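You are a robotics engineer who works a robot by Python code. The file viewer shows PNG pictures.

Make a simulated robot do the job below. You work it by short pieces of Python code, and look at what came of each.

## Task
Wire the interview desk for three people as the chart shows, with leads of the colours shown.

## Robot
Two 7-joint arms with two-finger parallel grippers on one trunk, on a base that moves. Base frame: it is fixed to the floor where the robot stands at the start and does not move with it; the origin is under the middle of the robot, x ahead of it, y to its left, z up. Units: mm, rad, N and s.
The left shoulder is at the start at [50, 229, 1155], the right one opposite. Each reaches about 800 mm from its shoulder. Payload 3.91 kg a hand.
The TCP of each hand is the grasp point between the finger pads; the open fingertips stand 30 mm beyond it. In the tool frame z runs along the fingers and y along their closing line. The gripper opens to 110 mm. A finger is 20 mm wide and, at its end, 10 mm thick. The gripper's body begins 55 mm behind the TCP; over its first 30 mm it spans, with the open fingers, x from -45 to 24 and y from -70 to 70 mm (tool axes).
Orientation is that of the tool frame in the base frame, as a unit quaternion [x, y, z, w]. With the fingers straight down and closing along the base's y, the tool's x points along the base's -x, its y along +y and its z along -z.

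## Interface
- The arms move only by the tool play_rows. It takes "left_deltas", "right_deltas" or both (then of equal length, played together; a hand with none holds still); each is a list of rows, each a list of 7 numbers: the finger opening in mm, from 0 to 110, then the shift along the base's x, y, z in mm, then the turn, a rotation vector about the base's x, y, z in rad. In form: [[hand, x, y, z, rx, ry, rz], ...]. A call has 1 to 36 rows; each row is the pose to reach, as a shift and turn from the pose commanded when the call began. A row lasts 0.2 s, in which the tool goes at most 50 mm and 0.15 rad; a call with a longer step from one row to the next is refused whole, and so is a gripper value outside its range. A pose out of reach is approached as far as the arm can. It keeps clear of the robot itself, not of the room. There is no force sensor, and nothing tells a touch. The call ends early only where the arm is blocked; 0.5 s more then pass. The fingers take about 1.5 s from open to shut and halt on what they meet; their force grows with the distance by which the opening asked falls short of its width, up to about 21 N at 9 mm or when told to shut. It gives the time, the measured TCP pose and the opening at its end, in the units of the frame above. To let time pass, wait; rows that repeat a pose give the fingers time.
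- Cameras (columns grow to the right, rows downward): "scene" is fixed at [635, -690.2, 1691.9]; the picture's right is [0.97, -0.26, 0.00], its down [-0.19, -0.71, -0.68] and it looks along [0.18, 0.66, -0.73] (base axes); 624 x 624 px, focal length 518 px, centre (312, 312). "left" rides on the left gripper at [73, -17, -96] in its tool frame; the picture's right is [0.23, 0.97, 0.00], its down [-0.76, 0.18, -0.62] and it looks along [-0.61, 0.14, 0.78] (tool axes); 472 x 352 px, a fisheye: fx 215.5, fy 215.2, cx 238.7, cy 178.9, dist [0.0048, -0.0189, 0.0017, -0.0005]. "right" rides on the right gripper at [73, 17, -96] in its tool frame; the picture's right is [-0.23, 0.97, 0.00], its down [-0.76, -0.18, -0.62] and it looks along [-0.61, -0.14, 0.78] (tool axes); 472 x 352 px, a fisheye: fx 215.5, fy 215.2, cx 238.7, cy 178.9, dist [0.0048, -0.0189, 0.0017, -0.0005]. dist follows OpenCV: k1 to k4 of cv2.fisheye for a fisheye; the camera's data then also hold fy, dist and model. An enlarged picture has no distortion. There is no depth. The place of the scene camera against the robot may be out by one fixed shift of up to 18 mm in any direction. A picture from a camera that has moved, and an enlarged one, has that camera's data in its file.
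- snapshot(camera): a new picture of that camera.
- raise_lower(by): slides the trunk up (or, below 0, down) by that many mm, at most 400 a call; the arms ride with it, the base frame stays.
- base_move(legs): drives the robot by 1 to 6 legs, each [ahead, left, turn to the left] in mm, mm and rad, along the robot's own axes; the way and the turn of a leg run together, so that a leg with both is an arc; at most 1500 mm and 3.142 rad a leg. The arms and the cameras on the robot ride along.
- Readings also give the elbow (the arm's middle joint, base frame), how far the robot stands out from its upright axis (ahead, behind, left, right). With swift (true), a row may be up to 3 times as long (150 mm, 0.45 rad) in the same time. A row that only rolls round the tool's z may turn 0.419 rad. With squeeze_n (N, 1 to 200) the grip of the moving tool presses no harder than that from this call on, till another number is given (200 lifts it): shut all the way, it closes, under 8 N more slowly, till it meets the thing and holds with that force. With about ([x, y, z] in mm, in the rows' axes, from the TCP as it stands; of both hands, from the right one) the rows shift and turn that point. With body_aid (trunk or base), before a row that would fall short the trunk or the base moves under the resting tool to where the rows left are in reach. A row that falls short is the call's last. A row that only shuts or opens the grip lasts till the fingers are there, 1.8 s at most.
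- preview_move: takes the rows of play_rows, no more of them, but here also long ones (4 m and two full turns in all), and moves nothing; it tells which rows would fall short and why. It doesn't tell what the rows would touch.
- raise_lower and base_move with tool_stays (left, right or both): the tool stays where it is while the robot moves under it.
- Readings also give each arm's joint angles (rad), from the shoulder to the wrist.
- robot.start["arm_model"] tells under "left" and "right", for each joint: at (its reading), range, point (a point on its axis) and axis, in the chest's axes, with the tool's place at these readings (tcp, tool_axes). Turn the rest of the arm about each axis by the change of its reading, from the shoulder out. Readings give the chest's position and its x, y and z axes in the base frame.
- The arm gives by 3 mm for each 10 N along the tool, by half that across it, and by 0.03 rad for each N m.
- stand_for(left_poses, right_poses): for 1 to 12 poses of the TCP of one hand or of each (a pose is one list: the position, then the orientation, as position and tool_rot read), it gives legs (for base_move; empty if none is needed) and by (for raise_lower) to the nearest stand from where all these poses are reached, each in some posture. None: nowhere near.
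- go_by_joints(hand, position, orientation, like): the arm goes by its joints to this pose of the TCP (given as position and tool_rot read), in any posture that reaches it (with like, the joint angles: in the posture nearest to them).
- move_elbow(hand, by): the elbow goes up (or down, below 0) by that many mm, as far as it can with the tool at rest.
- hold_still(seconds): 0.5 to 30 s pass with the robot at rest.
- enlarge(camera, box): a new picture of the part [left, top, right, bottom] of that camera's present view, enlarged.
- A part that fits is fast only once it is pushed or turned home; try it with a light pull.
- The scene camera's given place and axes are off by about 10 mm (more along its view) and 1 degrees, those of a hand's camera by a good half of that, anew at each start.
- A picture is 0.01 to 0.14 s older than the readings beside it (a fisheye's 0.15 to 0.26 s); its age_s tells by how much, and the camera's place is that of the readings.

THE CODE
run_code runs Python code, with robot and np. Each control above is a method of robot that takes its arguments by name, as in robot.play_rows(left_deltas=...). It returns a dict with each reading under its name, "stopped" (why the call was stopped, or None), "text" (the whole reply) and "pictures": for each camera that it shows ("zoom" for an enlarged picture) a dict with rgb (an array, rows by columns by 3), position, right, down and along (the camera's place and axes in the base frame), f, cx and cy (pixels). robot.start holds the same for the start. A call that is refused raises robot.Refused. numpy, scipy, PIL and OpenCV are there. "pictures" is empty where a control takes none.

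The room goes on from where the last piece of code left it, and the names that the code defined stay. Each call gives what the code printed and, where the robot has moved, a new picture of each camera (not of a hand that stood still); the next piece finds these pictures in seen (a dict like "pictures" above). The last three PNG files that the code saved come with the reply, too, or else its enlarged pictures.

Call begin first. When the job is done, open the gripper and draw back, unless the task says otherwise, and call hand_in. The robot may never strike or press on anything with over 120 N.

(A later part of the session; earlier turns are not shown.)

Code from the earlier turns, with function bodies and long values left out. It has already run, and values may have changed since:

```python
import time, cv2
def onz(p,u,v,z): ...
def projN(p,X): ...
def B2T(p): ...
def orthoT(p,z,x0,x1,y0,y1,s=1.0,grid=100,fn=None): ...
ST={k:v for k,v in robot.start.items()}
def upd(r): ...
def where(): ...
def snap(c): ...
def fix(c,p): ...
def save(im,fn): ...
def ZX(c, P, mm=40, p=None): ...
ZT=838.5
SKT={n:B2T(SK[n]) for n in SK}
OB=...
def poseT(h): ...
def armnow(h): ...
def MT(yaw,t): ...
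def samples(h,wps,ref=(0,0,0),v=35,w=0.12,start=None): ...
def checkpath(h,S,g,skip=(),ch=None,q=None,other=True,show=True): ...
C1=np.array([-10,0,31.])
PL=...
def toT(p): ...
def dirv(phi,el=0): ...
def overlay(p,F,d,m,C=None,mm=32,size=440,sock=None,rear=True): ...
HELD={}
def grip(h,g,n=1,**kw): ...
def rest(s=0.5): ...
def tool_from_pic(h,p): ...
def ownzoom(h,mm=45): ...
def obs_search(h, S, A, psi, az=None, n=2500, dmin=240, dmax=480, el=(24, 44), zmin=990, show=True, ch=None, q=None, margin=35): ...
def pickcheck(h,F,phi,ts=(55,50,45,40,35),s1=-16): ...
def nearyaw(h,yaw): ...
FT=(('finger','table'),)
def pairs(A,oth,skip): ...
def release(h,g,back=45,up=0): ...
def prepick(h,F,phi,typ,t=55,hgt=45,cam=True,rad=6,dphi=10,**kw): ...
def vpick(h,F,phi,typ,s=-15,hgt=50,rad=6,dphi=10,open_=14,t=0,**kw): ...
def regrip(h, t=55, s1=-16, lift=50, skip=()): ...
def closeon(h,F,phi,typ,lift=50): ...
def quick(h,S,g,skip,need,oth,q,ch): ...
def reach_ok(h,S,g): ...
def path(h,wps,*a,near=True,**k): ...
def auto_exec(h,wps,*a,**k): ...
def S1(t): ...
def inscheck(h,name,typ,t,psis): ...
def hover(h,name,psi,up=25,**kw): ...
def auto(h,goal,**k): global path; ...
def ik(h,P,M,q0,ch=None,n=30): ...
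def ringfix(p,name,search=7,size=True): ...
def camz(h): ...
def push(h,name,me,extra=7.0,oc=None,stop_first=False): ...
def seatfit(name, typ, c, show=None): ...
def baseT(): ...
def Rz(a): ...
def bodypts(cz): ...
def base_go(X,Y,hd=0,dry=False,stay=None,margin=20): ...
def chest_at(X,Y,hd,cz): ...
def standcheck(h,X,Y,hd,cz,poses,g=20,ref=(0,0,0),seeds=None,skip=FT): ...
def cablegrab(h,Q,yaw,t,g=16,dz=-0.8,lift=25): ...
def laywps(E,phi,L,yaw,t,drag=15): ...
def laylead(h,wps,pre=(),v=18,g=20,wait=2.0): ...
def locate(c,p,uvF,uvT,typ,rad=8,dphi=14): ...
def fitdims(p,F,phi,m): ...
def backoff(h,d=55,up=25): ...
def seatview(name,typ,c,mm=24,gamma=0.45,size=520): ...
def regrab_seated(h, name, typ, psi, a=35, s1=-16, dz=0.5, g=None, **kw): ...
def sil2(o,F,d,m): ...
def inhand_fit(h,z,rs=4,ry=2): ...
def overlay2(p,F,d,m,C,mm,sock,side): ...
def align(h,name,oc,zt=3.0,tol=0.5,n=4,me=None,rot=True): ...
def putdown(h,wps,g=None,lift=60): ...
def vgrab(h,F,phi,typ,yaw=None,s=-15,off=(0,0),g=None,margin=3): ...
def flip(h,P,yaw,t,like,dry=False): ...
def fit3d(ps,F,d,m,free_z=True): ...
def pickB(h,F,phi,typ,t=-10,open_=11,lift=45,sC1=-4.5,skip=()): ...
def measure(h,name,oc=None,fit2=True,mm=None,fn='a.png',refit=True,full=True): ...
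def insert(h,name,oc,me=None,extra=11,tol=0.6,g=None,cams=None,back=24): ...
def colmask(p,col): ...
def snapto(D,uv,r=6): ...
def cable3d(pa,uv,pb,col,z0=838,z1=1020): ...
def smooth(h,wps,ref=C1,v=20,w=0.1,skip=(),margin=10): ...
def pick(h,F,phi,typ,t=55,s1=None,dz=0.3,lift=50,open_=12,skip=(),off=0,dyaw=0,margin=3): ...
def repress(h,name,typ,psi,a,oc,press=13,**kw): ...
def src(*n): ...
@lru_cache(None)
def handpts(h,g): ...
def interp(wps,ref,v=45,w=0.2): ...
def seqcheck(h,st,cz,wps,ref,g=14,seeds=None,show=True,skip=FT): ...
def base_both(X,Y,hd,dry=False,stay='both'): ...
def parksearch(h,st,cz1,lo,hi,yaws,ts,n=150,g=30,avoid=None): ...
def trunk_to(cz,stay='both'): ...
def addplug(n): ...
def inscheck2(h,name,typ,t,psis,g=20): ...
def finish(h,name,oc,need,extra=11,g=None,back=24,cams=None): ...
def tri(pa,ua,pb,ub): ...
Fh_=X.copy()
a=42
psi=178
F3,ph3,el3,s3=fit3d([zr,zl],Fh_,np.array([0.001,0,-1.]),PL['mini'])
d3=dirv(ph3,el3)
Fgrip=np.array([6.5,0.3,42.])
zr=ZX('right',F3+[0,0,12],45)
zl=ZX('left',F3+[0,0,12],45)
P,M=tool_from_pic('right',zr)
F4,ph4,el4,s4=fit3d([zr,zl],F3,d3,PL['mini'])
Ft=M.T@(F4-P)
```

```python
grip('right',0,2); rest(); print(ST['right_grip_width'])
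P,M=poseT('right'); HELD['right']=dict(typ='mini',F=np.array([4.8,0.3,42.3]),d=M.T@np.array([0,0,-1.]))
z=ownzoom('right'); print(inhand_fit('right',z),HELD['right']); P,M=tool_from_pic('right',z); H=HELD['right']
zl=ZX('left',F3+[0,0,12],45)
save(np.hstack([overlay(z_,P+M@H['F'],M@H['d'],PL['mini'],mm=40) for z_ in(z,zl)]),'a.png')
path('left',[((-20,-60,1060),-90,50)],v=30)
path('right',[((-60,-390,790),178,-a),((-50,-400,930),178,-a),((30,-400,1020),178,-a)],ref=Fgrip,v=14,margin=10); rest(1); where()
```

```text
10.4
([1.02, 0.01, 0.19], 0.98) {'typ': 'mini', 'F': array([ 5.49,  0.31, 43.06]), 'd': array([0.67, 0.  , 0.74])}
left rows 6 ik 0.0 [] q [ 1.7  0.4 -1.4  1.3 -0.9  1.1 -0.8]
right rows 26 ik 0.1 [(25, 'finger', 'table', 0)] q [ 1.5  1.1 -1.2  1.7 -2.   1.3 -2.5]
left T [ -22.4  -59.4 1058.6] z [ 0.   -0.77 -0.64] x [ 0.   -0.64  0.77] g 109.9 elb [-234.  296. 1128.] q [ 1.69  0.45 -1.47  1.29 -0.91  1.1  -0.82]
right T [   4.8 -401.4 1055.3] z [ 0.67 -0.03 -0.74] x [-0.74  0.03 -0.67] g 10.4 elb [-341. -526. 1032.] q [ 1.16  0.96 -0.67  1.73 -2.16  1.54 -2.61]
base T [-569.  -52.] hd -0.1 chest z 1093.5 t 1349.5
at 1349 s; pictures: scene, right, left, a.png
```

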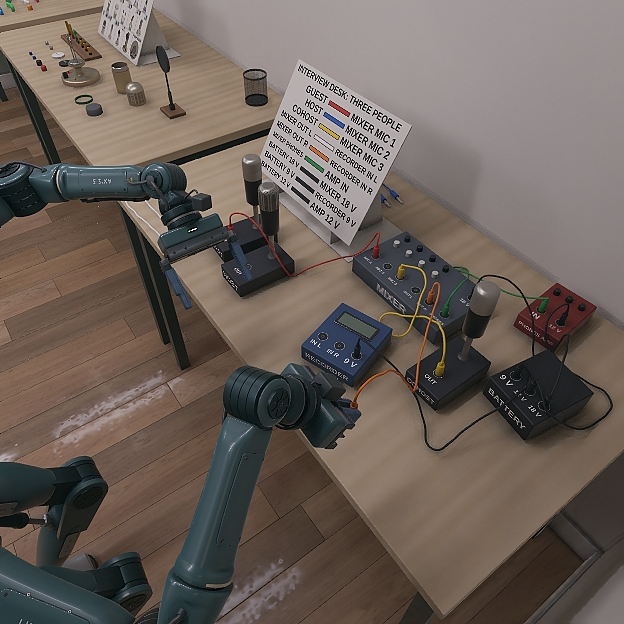

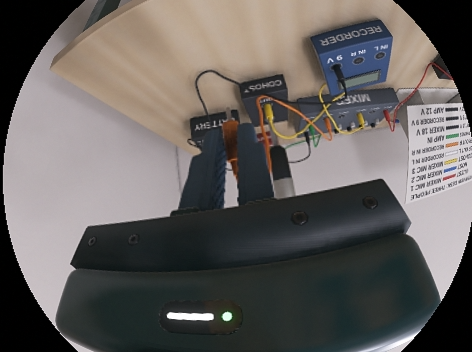

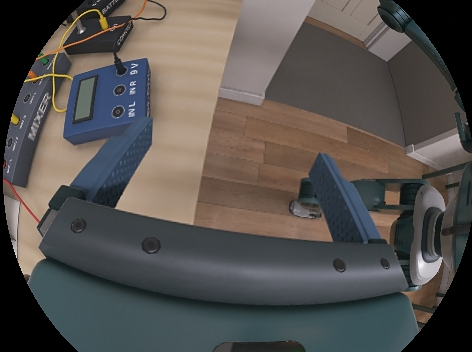

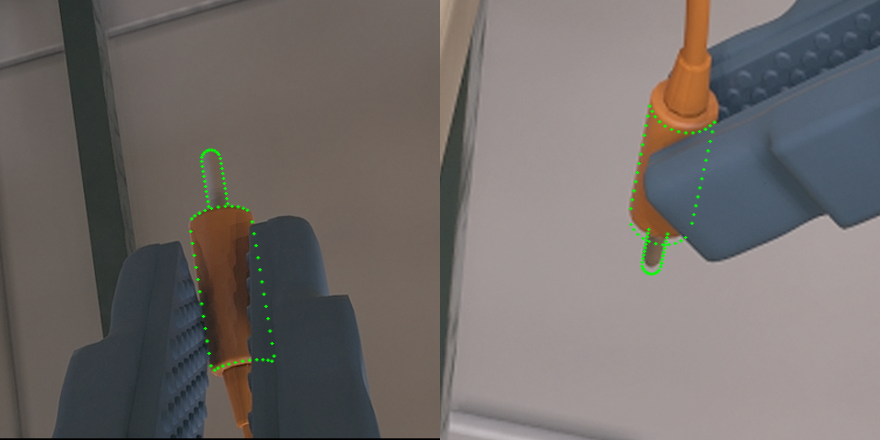

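```python
trunk_to(1150); base_both(-480,-10,0)
inscheck2('right','INR','mini',48,(170,180,190))
path('right',[((110,-330,1010),178,-a),((150,-215,975),180,-a)],ref=Fgrip,v=14,margin=10)
hover('right','INR',180,up=15,v=12,margin=15)
out=obs_search('left',SKT['INR'],armnow('right'),180,az=(60,125),n=5000,dmax=560,el=(22,44))
```

```text
left 0.0 [ 1.56  0.47 -1.45  1.33 -0.99  1.04 -0.85] (192.54410685365548, 'fore', 'hostmic')
right 0.2 [ 1.29  1.11 -1.07  1.77 -2.09  1.26 -2.47] (174.98259818251302, 'upper', 'wallR')
left 0.0 [ 1.62  0.52 -1.53  1.71 -1.13  0.83 -0.52] (192.62826779368223, 'fore', 'hostmic') [-152.  357. 1162.]
right 0.2 [ 0.99  1.44 -0.78  2.06 -1.97  1.2  -2.48] (178.08706914356276, 'upper', 'wallR') [-376. -544. 1129.]
(367.0, 'trunk', 'table')
base [-479.4   -9.    -0.1]
right INR 48 170 [(14, 'finger', 'p_R9'), (50, 'finger', 'table'), (55, 'body', 'rec')]
right INR 48 180 [(13, 'finger', 'p_R9'), (50, 'finger', 'table'), (57, 'body', 'rec')]
right INR 48 190 [(13, 'finger', 'p_R9'), (50, 'finger', 'table'), (60, 'body', 'rec')]
right rows 18 ik 0.1 [] q [ 1.5  0.8 -1.5  1.7 -2.2  1.2 -2.1]
plan [([163, -202, 899], 180, -42)]
right rows 6 ik 0.2 [(25, 'finger', 'p_R9', 5), (33, 'finger', 'rec', 5)] q [ 1.3  0.7 -1.4  1.6 -2.4  1.2 -2.1]
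  now [(19, 'finger', 'p_R9'), (34, 'finger', 'rec')]
obs 6.4 [ -13.   89. 1043.] [279.  58. 117.  35. 451.]
obs 6.5 [  -4.   58. 1062.] [272.  51. 118.  40. 428.]
obs 6.6 [  74.   58. 1082.] [306.  55. 108.  43. 430.]
at 1360 s; pictures: scene, right
```

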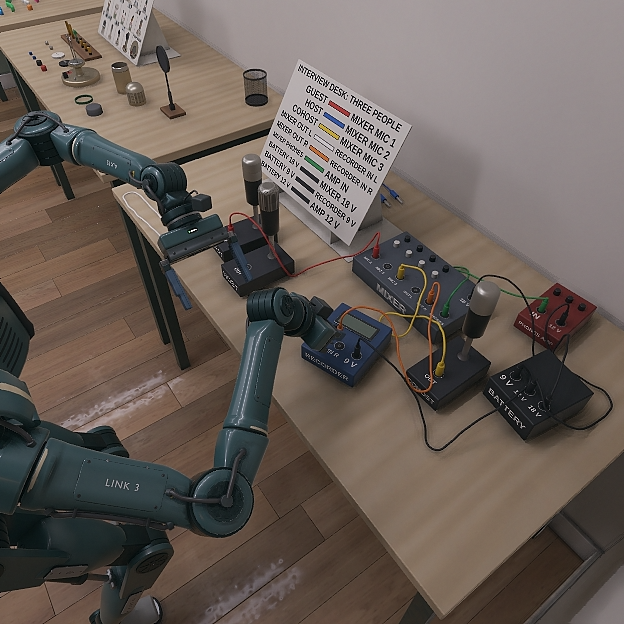

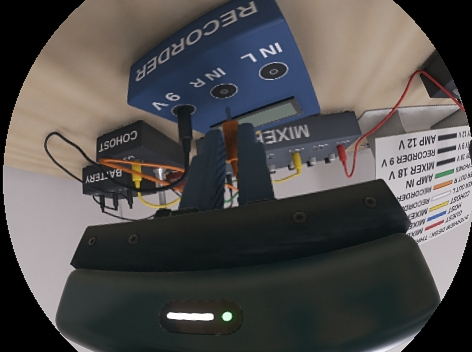

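```python
auto('left',((45,5,1010),288,58),g=110,tries=40,margin=25,v=30,w=0.14); rest(1)
me=measure('right','INR','left')
```

```text
plan [([45, 5, 1010], -72, 58)]
left rows 4 ik 0.0 [] q [ 1.5  0.7 -1.6  1.7 -1.3  0.5 -0.5]
own ([-0.1, 0.13, 0.4], 1.36) ring (90, 10.27) e [-0.6  0.8 15.3] | side [-0.4 -0.1  0.2] sc 0.88 ring 90 e [-1.   0.8 15.5] axis [0.1 0.6]
at 1362 s; pictures: scene, left, a.png
```

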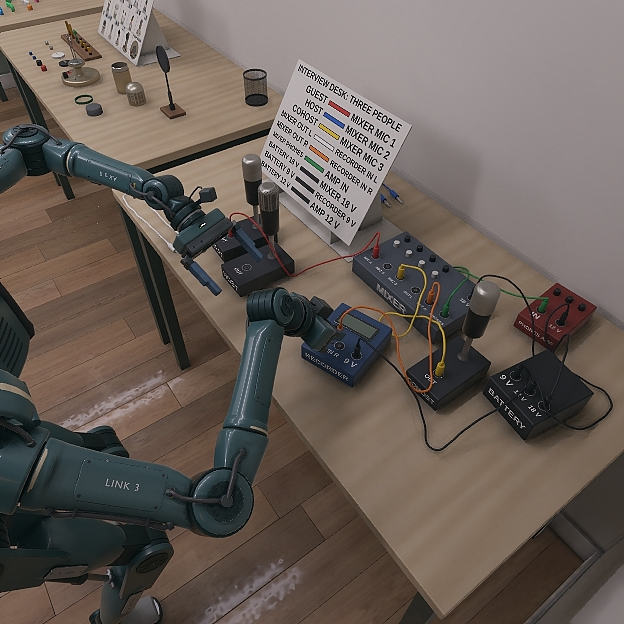

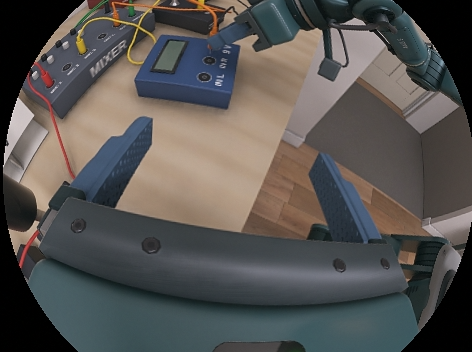

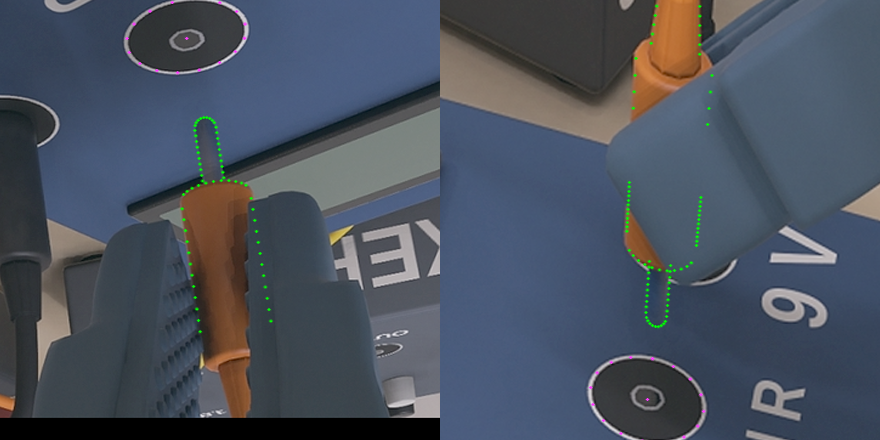

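```python
insert('right','INR','left',me=me,extra=11,tol=0.45,g=20)
```

```text
own None ring (85, 10.42) e [-0.5  0.5  3.3] | side [0.4 0.  0.1] sc 0.94 ring 85 e [-0.2  0.4  3.1] axis [0.1 0.7]
own None ring (86, 10.28) e [0.2 1.3 4.4] | side [ 0.2 -0.   0.3] sc 0.94 ring 85 e [0.3 1.3 4.3] axis [0.1 0.6]
own None ring (85, 10.34) e [-1.1  1.2  3.4] | side [ 0.4 -0.  -0.1] sc 0.97 ring 85 e [-0.7  1.1  3.2] axis [0.2 0.6]
own None ring (85, 10.29) e [ 0.2 -1.   2.1] | side [ 0.2  0.  -0.2] sc 0.95 ring 85 e [ 0.4 -1.   2. ] axis [0.2 0.6]
own None ring (85, 10.36) e [-0.5  0.3 -4.2] axis [0.4 0.3]
need 15.7 cmd/travel [(9.0, 6.1), (18.7, 11.7), (20.7, 12.9), (22.7, 16.0), (24.7, 16.2), (26.7, 16.6)]
right elev 27 ring (71, np.float64(10.33))
left elev 40 ring (72, np.float64(10.2))
at 1378 s; pictures: scene, right, a.png, b.png
```

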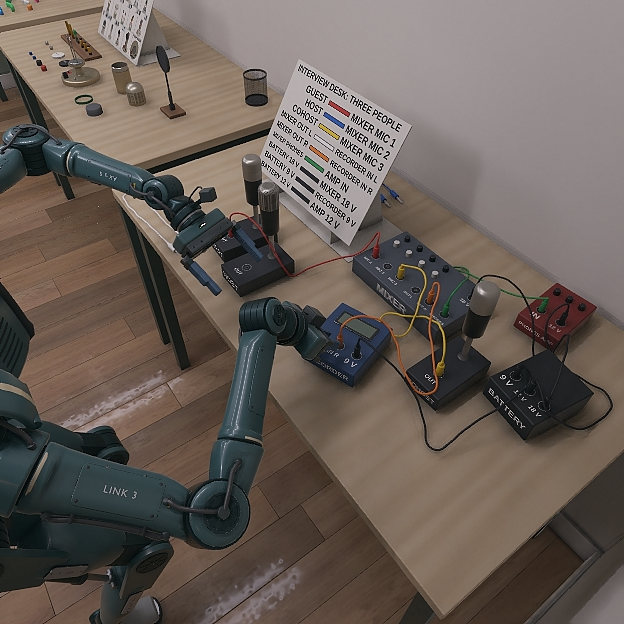

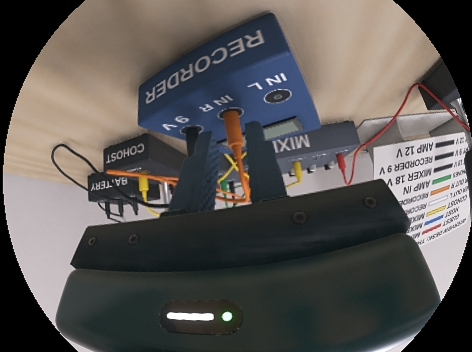

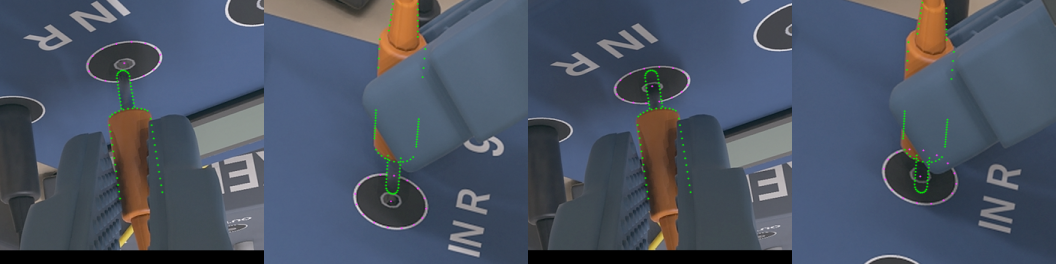

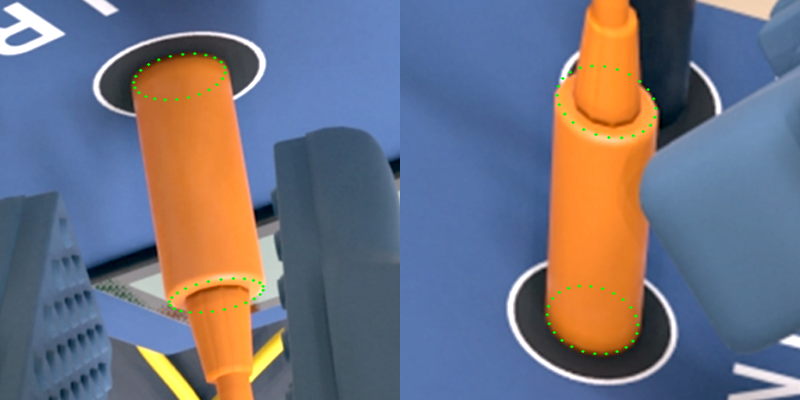

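```python
addplug('INR')
backoff('right',45,30)
path('right',[((30,-260,1080),110,5),((20,-300,1170),25,50)],g=30,v=30)
path('left',[((10,120,1150),-40,50)],g=40,v=30)
p=fix('scene',snap('scene')); q=toT(p)
for n,(ub,vb),(ut,vt) in[('pop',(174,112),(162,45)),('cup',(256,101),(255,73)),('can',(124,92),(120,65)),('cap',(137,102),(134,82))]:
    B=B2T(onz(p,ub,vb,ZT)); hs=np.arange(0,400,2); e=[np.linalg.norm(projN(q,B+[0,0,h_])-[ut,vt]) for h_ in hs]; ht=hs[np.argmin(e)]; print(n,B.round(),ht,round(min(e),1))
    OB['t2'+n]=('cap',B,B+[0,0,max(ht-30,10)],45)
save(ZX('scene',np.array([380,-180,900.]),170)['rgb'],'a.png')
```

```text
right rows 4 ik 0.0 [(19, 'finger', 'p_INR', 0), (33, 'finger', 'p_R9', 0), (37, 'finger', 'rec', 0)] q [ 1.2  0.8 -1.2  1.9 -2.4  1.4 -2.1]
right rows 27 ik 0.2 [] q [ 1.9  1.3 -1.4  2.  -1.6  1.1  0.3]
left rows 7 ik 0.1 [] q [ 1.9  1.  -1.6  2.1 -1.6  0.9  0.5]
pop [342. 968. 838.] 218 1.1
cup [616. 879. 838.] 98 1.0
can [ 257. 1208.  838.] 92 3.0
cap [ 266. 1108.  838.] 68 1.9
at 1387 s; pictures: scene, right, left, a.png
```

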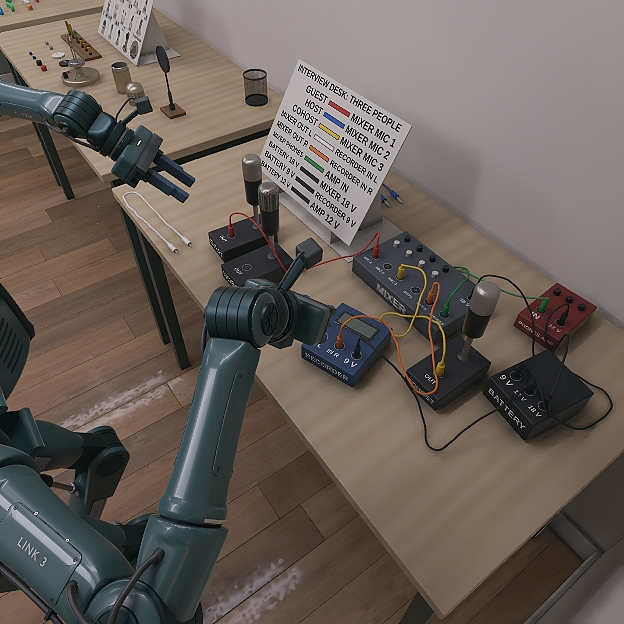

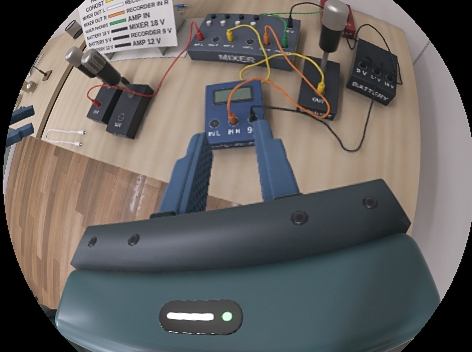

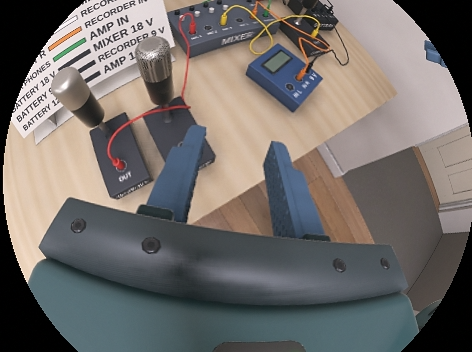

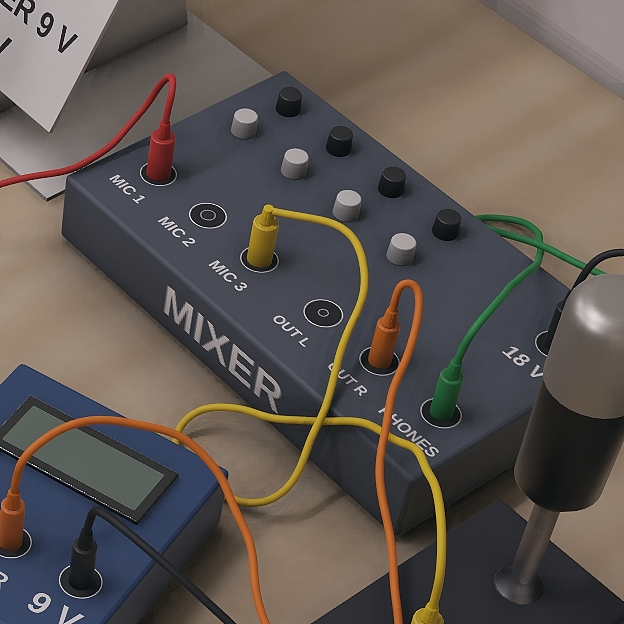

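```python
r=upd(robot.raise_lower(by=40.)); base_go(-400,330,0)
path('left',[((200,540,1170),-25,50)],g=60,v=30)
print(base_both(-215,340,-36,dry=True))
for yaw in(-20,-45,-70):
    standcheck('left',-215,340,-36,1130,[((620,450,ZT),yaw,45),((620,450,ZT),yaw,30)],ref=C1)
where()
```

```text
base way [(137, ('rightfinger', 'hostmic')), (165, ('leftfinger', 'guestmic')), (165, ('leftfinger', 'hostmic'))]
base [-401.2  332.7   -0.1]
left rows 5 ik 0.1 [] q [ 1.9  0.9 -1.7  1.7 -1.7  0.9  0.5]
left 93.9 [ 2.01  2.41 -1.09  2.51 -1.39  1.42  0.44] (200.702845250081, 'upper', 'table2') [ -75.  793. 1105.]
right 0.0 [ 1.68  0.84 -1.19  2.08 -1.47  1.09  0.26] (318.5243998200194, 'fore', 'hostmic') [-260. -180. 1222.]
(58.384243765495626, 'trunk', 'table')
False
   [620. 450. 838.] -20 45 err 0.0 [ 1.6  1.1 -2.   1.1 -1.8  0.4  0.5] (35, 'body', 'plate')
   [620. 450. 838.] -20 30 err 0.0 [ 1.6  1.  -2.   0.8 -1.4  0.7  0.1] (36, 'fore', 'chart')
   [620. 450. 838.] -45 45 err 0.0 [ 1.4  1.1 -1.9  0.9 -0.7  0.6 -0.9] (37, 'body', 'table')
   [620. 450. 838.] -45 30 err 0.0 [ 1.5  0.9 -1.9  0.6 -0.9  0.9 -0.7] (50, 'finger', 'plate')
   [620. 450. 838.] -70 45 err 21.4 [ 1.3  0.9 -1.8  0.2 -0.4  1.2 -1.5] (37, 'body', 'table')
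   [620. 450. 838.] -70 30 err 146.3 [ 1.4  0.6 -1.4  0.  -1.   1.3 -1.5] (3, 'fore', 'chart')
left T [ 200.9  540.1 1170.2] z [ 0.69 -0.33 -0.64] x [ 0.58 -0.27  0.77] g 60.0 elb [-164.  793. 1277.] q [ 2.04  0.9  -1.88  1.69 -1.62  0.78  0.46]
right T [  97.9   45.  1211.3] z [ 0.69  0.33 -0.65] x [0.58 0.28 0.76] g 30.6 elb [-246. -185. 1203.] q [ 1.62  1.27 -1.13  1.97 -1.61  1.18  0.3 ]
base T [-401.  333.] hd -0.1 chest z 1189.0 t 1393.5
at 1394 s; pictures: scene, right, left
```

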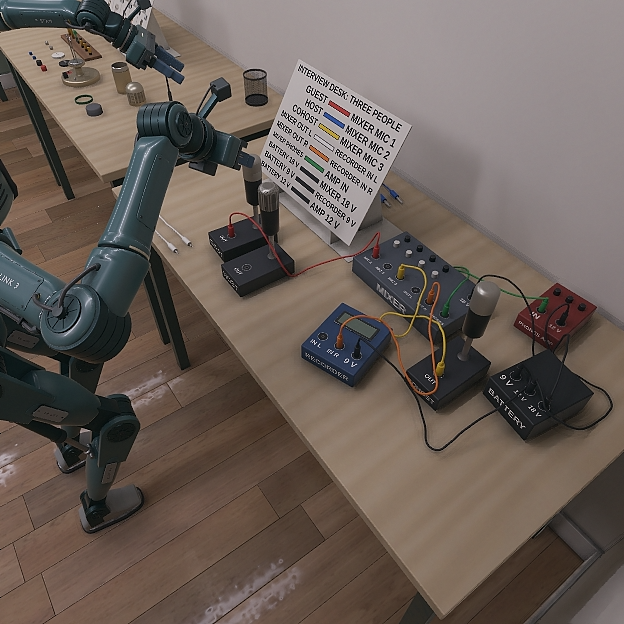

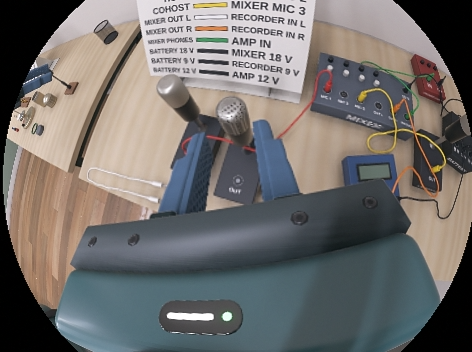

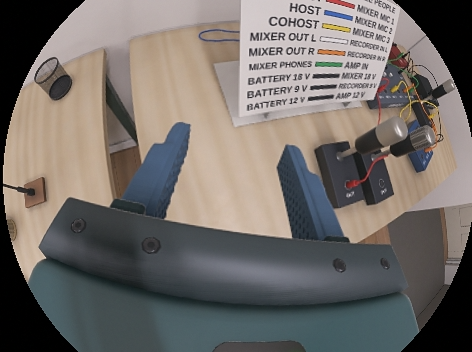

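```python
base_both(-300,360,-18)
path('left',[((400,580,1090),-25,50)],g=60,v=30)
base_both(-218,370,-35); trunk_to(1140)
path('left',[((590,520,940),-35,40)],g=60,v=25,ref=C1); rest()
z=ZX('left',np.array([620,440,842.]),110); save(orthoT(z,841,520,720,330,560,3.5,grid=20),'a.png'); where()
```

```text
left 0.2 [ 1.92  1.57 -1.49  2.34 -1.82  1.19  0.72] (292.7682026467742, 'upper', 'table2') [ -69.  852. 1197.]
right 0.0 [ 1.64  1.09 -1.15  2.04 -1.52  1.14  0.25] (318.5243998200194, 'fore', 'hostmic') [-256. -176. 1209.]
(163.14719640776468, 'trunk', 'table')
base [-300.2  363.6  -17.6]
left rows 8 ik 0.1 [] q [ 1.7  1.3 -1.6  1.6 -1.8  0.8  0.3]
left 0.2 [ 1.66  1.98 -1.56  2.11 -1.87  0.84  0.41] (248.61157154592496, 'fore', 't2pop') [  37.  828. 1182.]
right 0.0 [ 1.63  0.9  -1.15  2.04 -1.45  1.11  0.16] (317.8497589844519, 'fore', 'hostmic') [-271. -154. 1212.]
(63.01924490184797, 'trunk', 'table')
base [-215.8  367.7  -35.5]
left 0.1 [ 1.85  1.95 -1.5   2.09 -1.77  1.07  0.34] (209.78076077198648, 'upper', 'table2')
right 0.0 [ 1.75  0.85 -1.12  1.96 -1.36  1.2   0.16] (319.0649720591809, 'fore', 'hostmic')
left rows 10 ik 0.1 [] q [ 1.5  1.3 -1.6  1.2 -1.4  0.8 -0.2]
left T [581.3 526.3 972. ] z [ 0.53 -0.37 -0.77] x [ 0.63 -0.44  0.64] g 60.0 elb [ 205.  708. 1157.] q [ 1.79  1.32 -1.95  1.17 -1.31  0.75 -0.22]
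right T [  96.2   44.4 1210. ] z [ 0.7   0.32 -0.65] x [0.58 0.28 0.76] g 30.6 elb [-258. -151. 1184.] q [ 1.72  0.82 -1.08  1.95 -1.38  1.22  0.17]
base T [-216.  368.] hd -35.5 chest z 1141.6 t 1407.2
at 1407 s; pictures: scene, left, a.png
```

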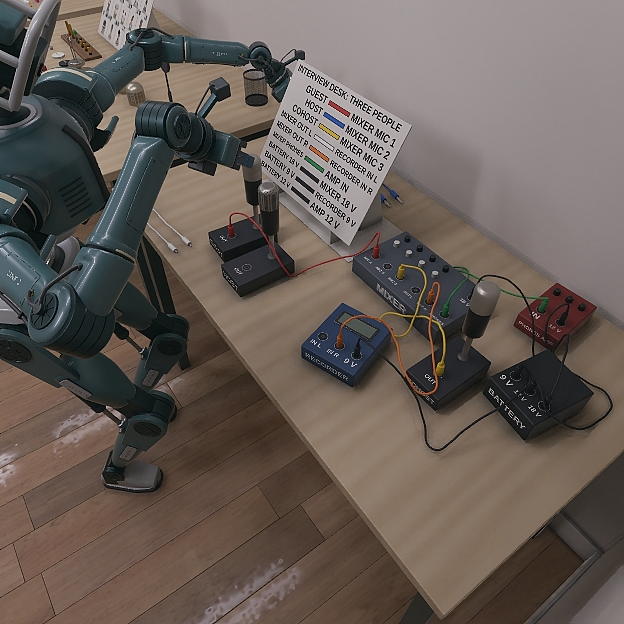

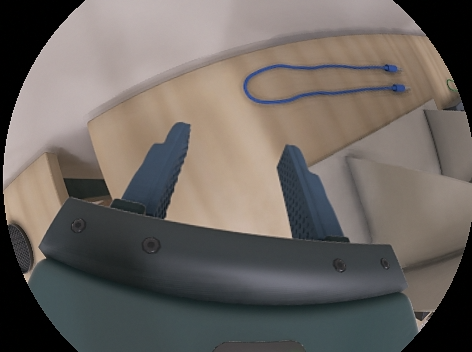

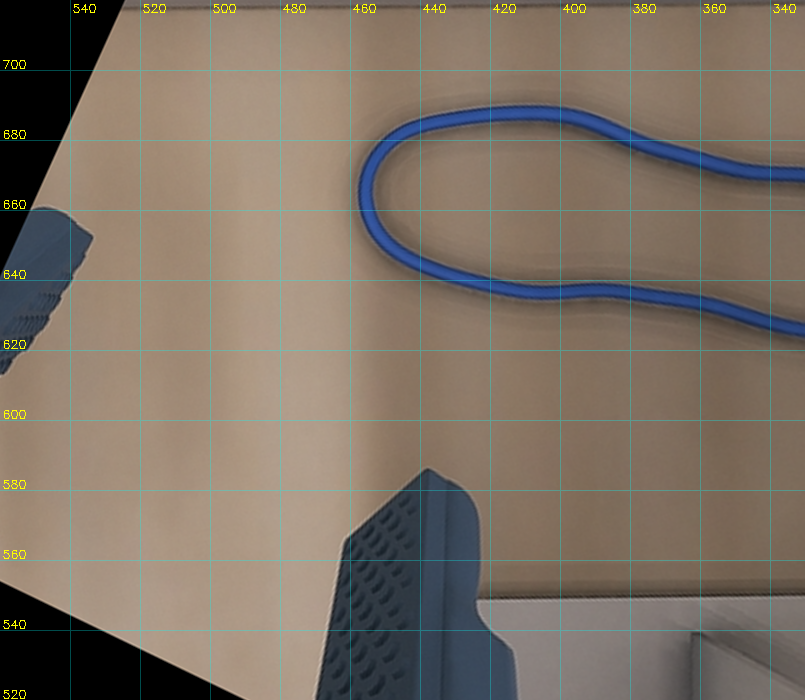

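```python
path('left',[((655,462,ZT+45),-12,45)],g=24,v=18,ref=C1,margin=15); rest()
z=ZX('left',np.array([660,450,842.]),50); save(orthoT(z,840.7,620,710,410,500,7,grid=10),'b.png'); P,M=tool_from_pic('left',z); print(P+M@C1,poseT('left')[0]+poseT('left')[1]@C1)
ws,_,_=checkpath('left',samples('left',[((666,456,ZT),-12,45)],C1,10),18,FT)
```

```text
left rows 7 ik 0.2 [(32, 'wrist', 'chart', 6)] q [ 1.4  1.  -1.7  0.9 -1.9  0.6  0.6]
[656.32 462.51 883.43] [657.13 463.   882.99]
left rows 5 ik 0.2 [(37, 'body', 'table', 4), (37, 'wrist', 'chart', 0)] q [ 1.4  0.9 -1.8  0.7 -1.7  0.5  0.5]
at 1409 s; pictures: scene, left, b.png
```

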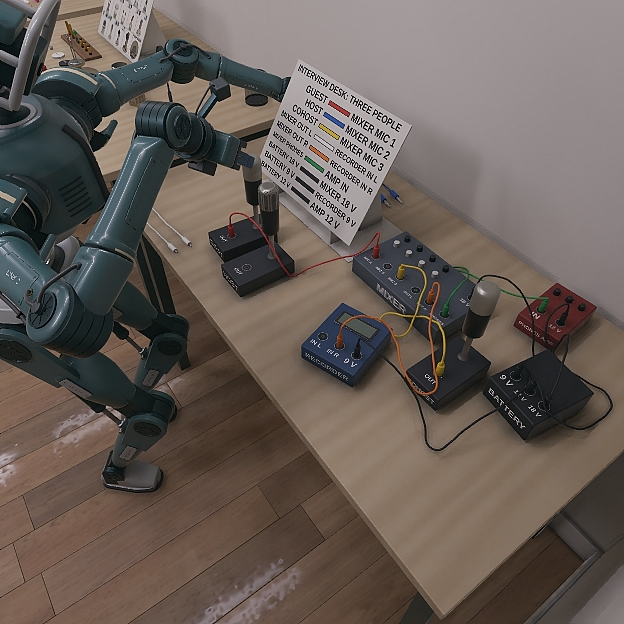

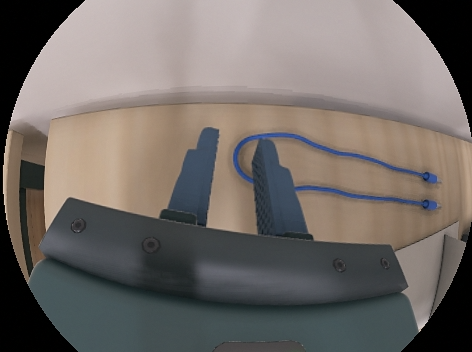

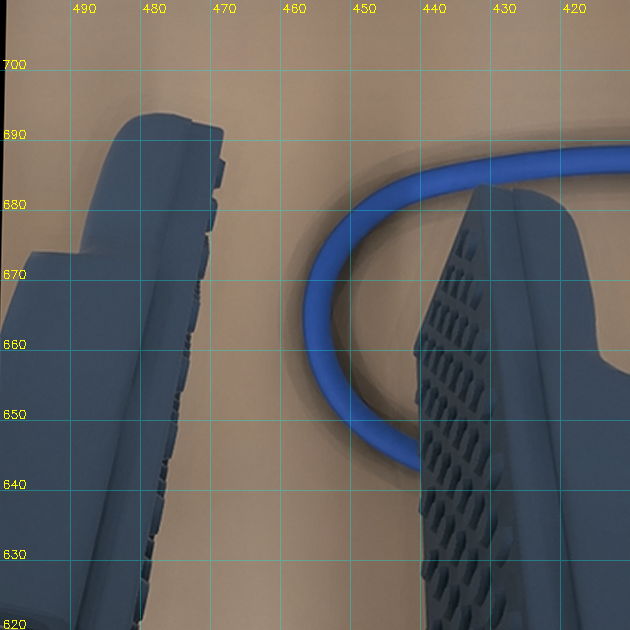

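```python
cablegrab('left',(666,454.5),-10,45,g=16,dz=-1.2,lift=25)
```

```text
left rows 2 ik 0.2 [(34, 'fore', 'chart', 1), (36, 'wrist', 'chart', 0)] q [ 1.5  0.9 -1.9  0.8 -1.7  0.5  0.6]
left rows 5 ik 0.2 [(34, 'fore', 'chart', 0), (36, 'body', 'table', 4), (39, 'wrist', 'chart', 0)] q [ 1.4  0.9 -1.8  0.7 -1.8  0.5  0.6]
corner [665.9 456.5 840. ]
width 3.1
width 2.9
at 1414 s; pictures: scene, left, a.png
```

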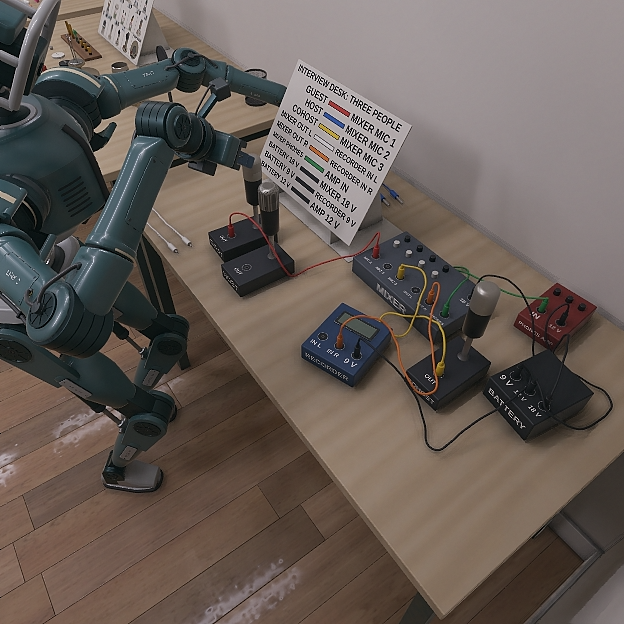

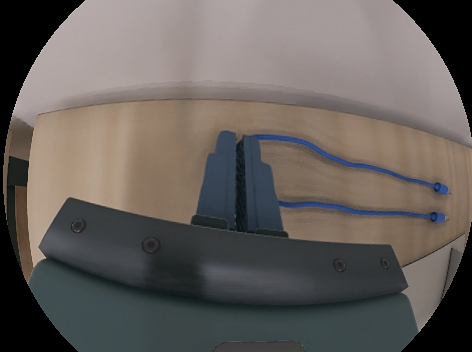

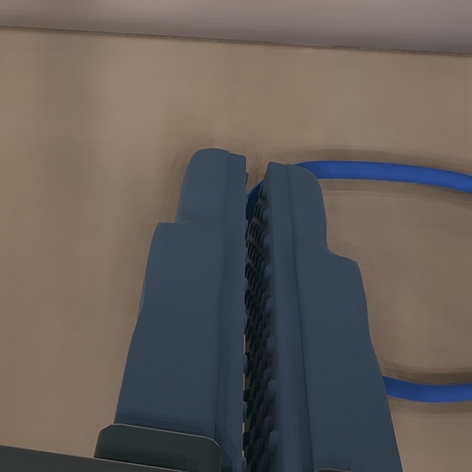

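```python
path('left',[((655,570,900),-12,45),((630,600,1020),-12,45),((600,580,1130),-12,50),((580,560,1225),-12,55)],ref=C1,v=12,margin=15); rest(2); print(ST['left_grip_width'])
save(ZX('scene',np.array([580,560,1030.]),260)['rgb'],'a.png')
```

```text
left rows 41 ik 0.2 [(25, 'finger', 'table', 0)] q [ 1.9  1.3 -1.2  1.3 -2.   1.3  0.3]
2.9
at 1427 s; pictures: scene, left, a.png
```

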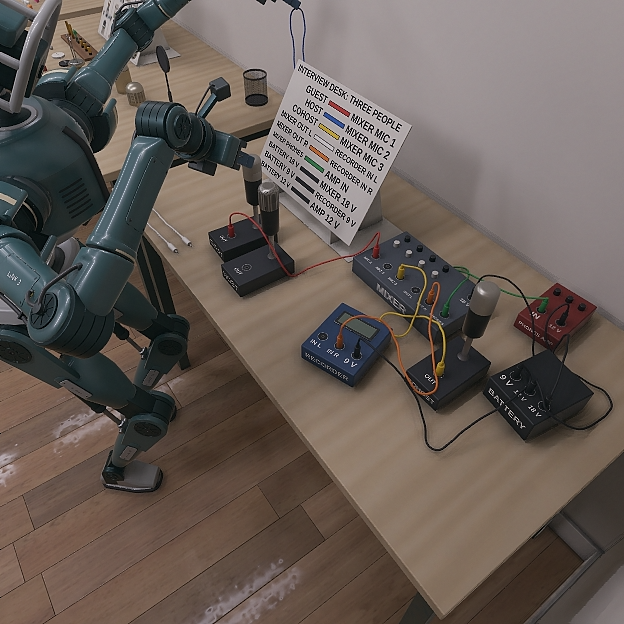

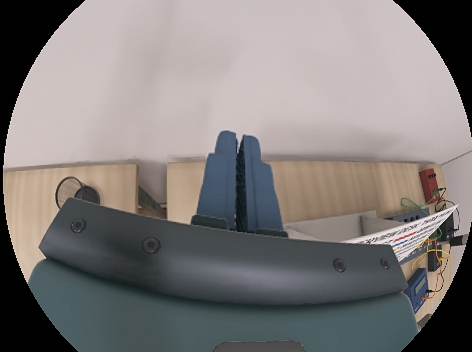

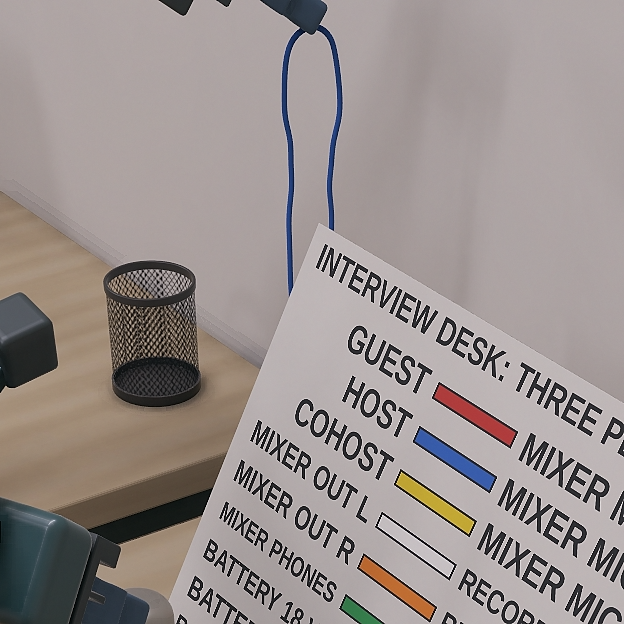

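```python
smooth('left',[((450,560,1240),-12,50)],v=10)
trunk_to(1260)
base_both(-320,360,-16)
smooth('left',[((240,545,1240),-5,48)],v=10)
base_both(-480,340,0)
smooth('left',[((45,520,1240),0,48)],v=10); rest(2); where()
```

```text
left rows 14 ik 0.1 [] q [ 2.1  1.5 -1.3  1.7 -1.9  1.7  0.5]
left 0.0 [ 2.01  1.73 -1.5   2.   -1.95  1.36  0.64] (208.53970202101345, 'upper', 't2pop')
right 0.0 [ 1.5   0.95 -1.23  2.14 -1.59  0.98  0.17] (319.9833305874019, 'fore', 'hostmic')
left 0.1 [ 1.82  0.94 -1.53  1.26 -1.86  1.04  0.46] (248.01631290117388, 'upper', 't2pop') [  42.  743. 1308.]
right 0.0 [ 1.49  1.16 -1.21  2.09 -1.67  0.99  0.26] (319.78990253944954, 'fore', 'hostmic') [-275. -179. 1254.]
(59.98688564366819, 'trunk', 'table')
base [-320.8  360.8  -16.3]
left rows 22 ik 0.2 [] q [ 1.9  1.3 -1.5  2.2 -2.   1.5  1. ]
left 0.1 [ 1.83  0.55 -1.57  1.17 -1.87  1.07  0.61] (387.52452475281524, 'upper', 'table2') [-165.  715. 1331.]
right 0.0 [ 1.47  1.14 -1.21  1.75 -1.72  0.99  0.19] (319.55097400652403, 'fore', 'hostmic') [-283. -163. 1253.]
(186.31234162952978, 'trunk', 'table')
base [-481.   335.1    0.5]
left rows 20 ik 0.1 [] q [ 2.   0.9 -1.6  2.  -2.   1.4  1.2]
left T [  26.6  522.2 1266.5] z [ 0.74 -0.01 -0.67] x [0.67 0.   0.74] g 2.7 elb [-257.  782. 1393.] q [ 2.24  0.84 -1.9   2.06 -1.89  1.22  1.29]
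right T [  96.6   47.  1211.1] z [ 0.69  0.32 -0.65] x [0.58 0.28 0.76] g 30.6 elb [-280. -164. 1251.] q [ 1.44  1.14 -1.17  1.75 -1.73  1.01  0.19]
base T [-481.  335.] hd 0.5 chest z 1261.3 t 1462.7
at 1463 s; pictures: scene, left
```

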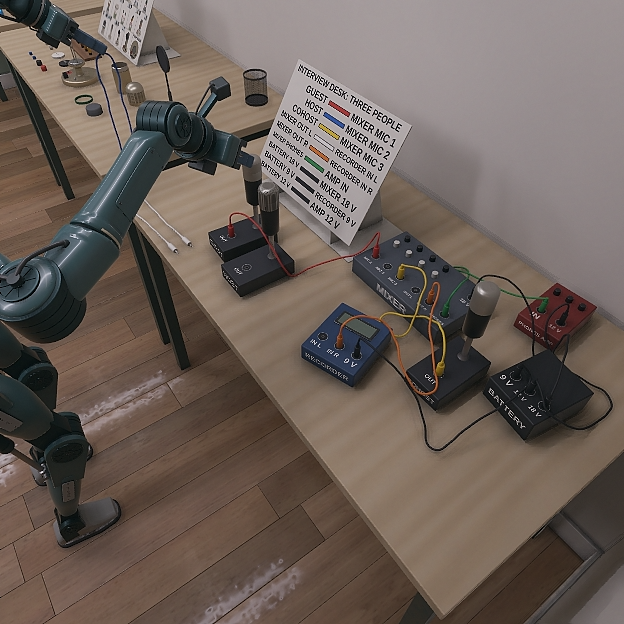

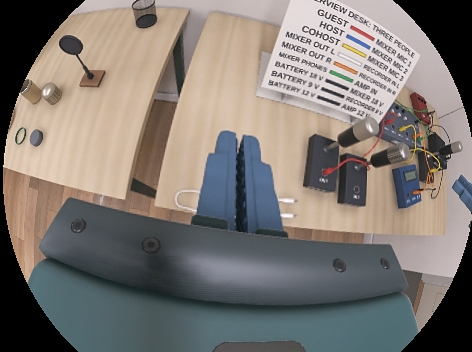

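```python
base_go(-480,-90,0)
smooth('left',[((48,-120,1235),0,48)],v=9); rest(12)
path('right',[((40,-440,1010),80,62)],g=110,v=30); rest(1)
zr=ZX('right',np.array([48,-120,930.]),110); zs=ZX('scene',np.array([48,-120,930.]),110)
save(np.hstack([zr['rgb'],cv2.resize(zs['rgb'],(472,472))]),'a.png'); where()
```

```text
base way [(135, ('rightupper', 'wallR')), (137, ('rightfore', 'wallR')), (138, ('rightfinger', 'hostmic'))]
base [-478.1  -88.8    0.3]
left rows 24 ik 0.1 [] q [ 2.1  0.2 -1.7  1.7 -1.9  1.4  1.6]
right rows 9 ik 0.1 [] q [ 0.9  1.  -1.   1.1 -0.7  1.4 -1.7]
left T [  30.4 -119.6 1262.7] z [ 0.74 -0.01 -0.67] x [0.67 0.   0.74] g 2.6 elb [-171.  173. 1432.] q [ 2.17  0.17 -1.79  1.71 -1.85  1.34  1.6 ]
right T [  39.6 -440.2 1008.9] z [ 0.15  0.87 -0.47] x [0.08 0.46 0.88] g 110.1 elb [-281. -576. 1160.] q [ 0.89  1.02 -1.    1.05 -0.74  1.36 -1.68]
base T [-478.  -89.] hd 0.3 chest z 1260.0 t 1494.9
at 1495 s; pictures: scene, right, left, a.png
```

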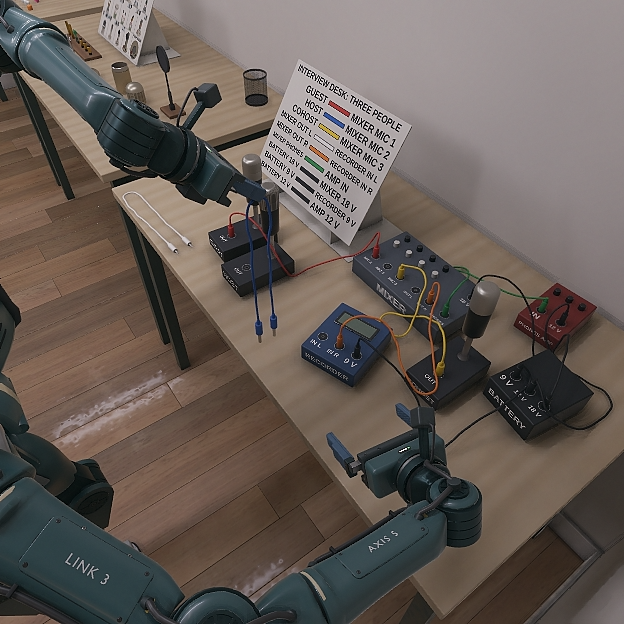

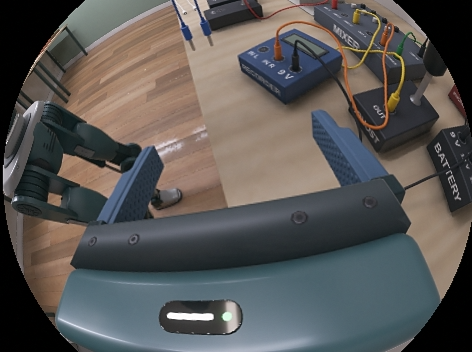

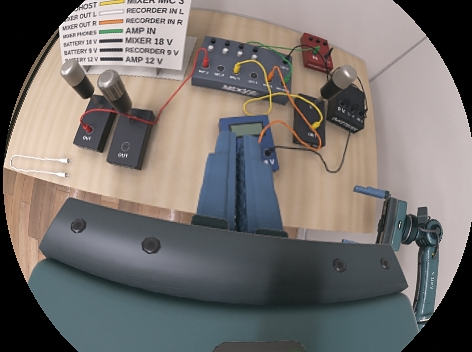

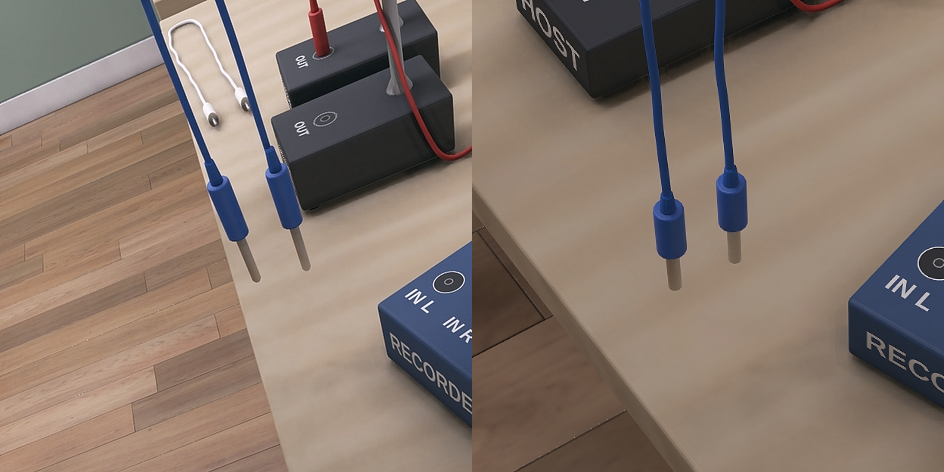

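```python
k=624/472
Fn,res=tri(zr,(238,238),zs,((671-472)*k,252*k)); Ff,res2=tri(zr,(292,226),zs,((733-472)*k,226*k)); print(Fn,res,Ff,res2)
def swing(c,C,n=8,mm=45,col='blue'):
    out=[]
    for i in range(n):
        z=ZX(c,C,mm); im=z['rgb'].astype(int); m=(im[...,2]-im[...,0]>35) if col=='blue' else (im.min(2)>190); v,u=np.nonzero(m); q=toT(z); px=q['f']/np.linalg.norm(C-q['position']); out.append((u.mean()/px,v.mean()/px))
        import time as _t; _t.sleep(0.1)
    out=np.array(out); return (out-out.mean(0)).round(1).T
print(swing('scene',Fn)); print(swing('right',Fn))
a=40; psi=180; M=MT(psi,-a)
for st,cz in[((-478,-89,0),1260),((-478,-89,0),1150),((-520,20,0),1150)]:
    x=seqcheck('right',st,cz,[(Fn-M[:,2]*70,psi,-a),(Fn,psi,-a)],Fgrip,seeds=[[1.3,0.7,-1.4,1.6,-2.4,1.2,-2.1]],g=30)
```

```text
[  29.06 -119.02  931.24] [0.4, 0.4] [  63.55 -117.11  924.98] [0.1, 0.1]
[[ 0.  0. -0.  0. -0.  0.  0. -0.]
 [-0. -0.  0.  0. -0. -0. -0.  0.]]
[[-0. -0.  0.  0. -0.  0. -0.  0.]
 [-0. -0. -0.  0. -0.  0.  0.  0.]]
right (-478, -89, 0) 1260 (np.float64(0.1), np.float64(0.88), (95, 'finger', 'rec'), array([ 1.5,  0.4, -1.8,  2.1, -2.5,  1.5, -1.3]), array([ 1.5,  0.3, -1.9,  1.9, -2.5,  1.3, -1.3]))
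right (-478, -89, 0) 1150 (np.float64(0.2), np.float64(0.79), (95, 'finger', 'rec'), array([ 1.7,  0.4, -1.6,  2.1, -2.2,  1.6, -1.4]), array([ 1.7,  0.4, -1.8,  2. , -2.3,  1.4, -1.4]))
right (-520, 20, 0) 1150 (np.float64(0.1), np.float64(0.81), (95, 'finger', 'rec'), array([ 1.6,  0.8, -1.5,  2.2, -2.2,  1.5, -1.7]), array([ 1.5,  0.7, -1.6,  2. , -2.3,  1.3, -1.8]))
at 1495 s; pictures: 2555_zoom.png, 2557_zoom.png, 2559_zoom.png
```

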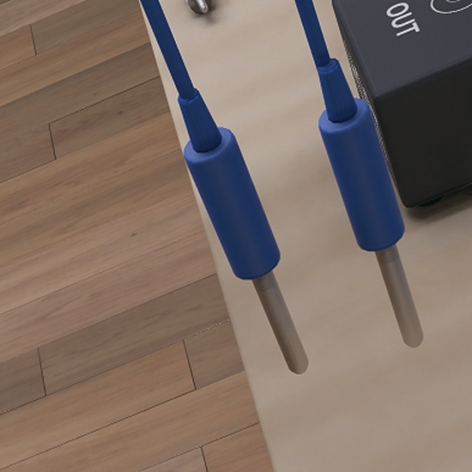

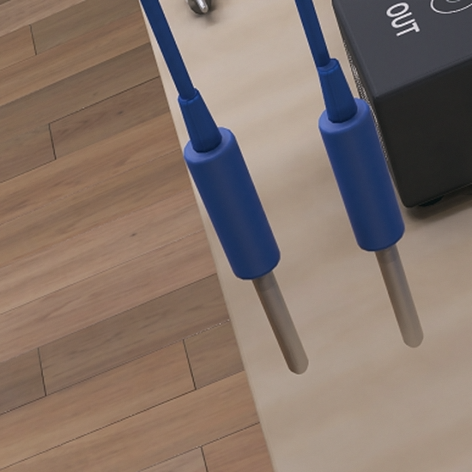

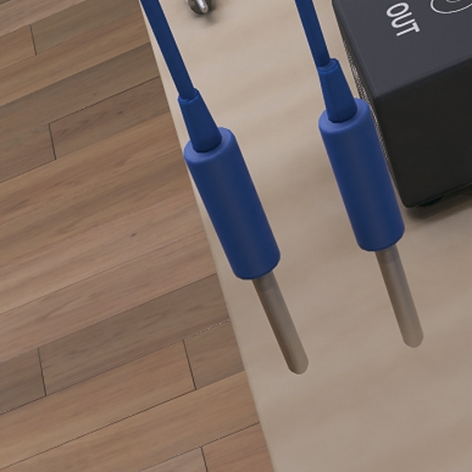

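```python
zside=ZX('right',Fn+[10,0,0],50)
M=MT(180,-40)
path('right',[((-40,-330,1020),120,15),((-50,-200,1010),165,-25),(Fn-M[:,2]*65,180,-40)],ref=Fgrip,g=30,v=22,margin=20); rest(5)
zr=ZX('right',Fn+[0,0,0],50); zs=ZX('scene',Fn+[10,0,0],50)
F3,ph3,el3,s3=fit3d([zr,zside],Fn,np.array([0.001,0,-1.]),PL['big']); print(F3,ph3,el3,s3); d3=dirv(ph3,el3)
save(np.hstack([overlay(z_,F3,d3,PL['big'],C=F3,mm=48,size=400) for z_ in(zr,zside,zs)]),'a.png'); where()
```

```text
right rows 23 ik 0.0 [(22, 'wrist', 'otherarm', 14), (32, 'fore', 'otherarm', 14)] q [ 1.6  0.3 -2.   2.1 -2.4  1.4 -1.2]
[  29.83 -118.6   933.17] 6.2613463678546 -89.69668726568952 1.2994998387577141
left T [  30.4 -119.6 1262.7] z [ 0.74 -0.01 -0.67] x [0.67 0.   0.74] g 2.8 elb [-173.  177. 1431.] q [ 2.16  0.17 -1.8   1.71 -1.86  1.34  1.6 ]
right T [ -35.2 -117.1 1018.9] z [ 0.64  0.01 -0.77] x [-0.77 -0.   -0.64] g 29.9 elb [-139. -420. 1201.] q [ 1.38  0.39 -1.71  2.05 -2.52  1.56 -1.41]
base T [-478.  -89.] hd 0.3 chest z 1260.8 t 1505.1
at 1505 s; pictures: scene, right, a.png
```

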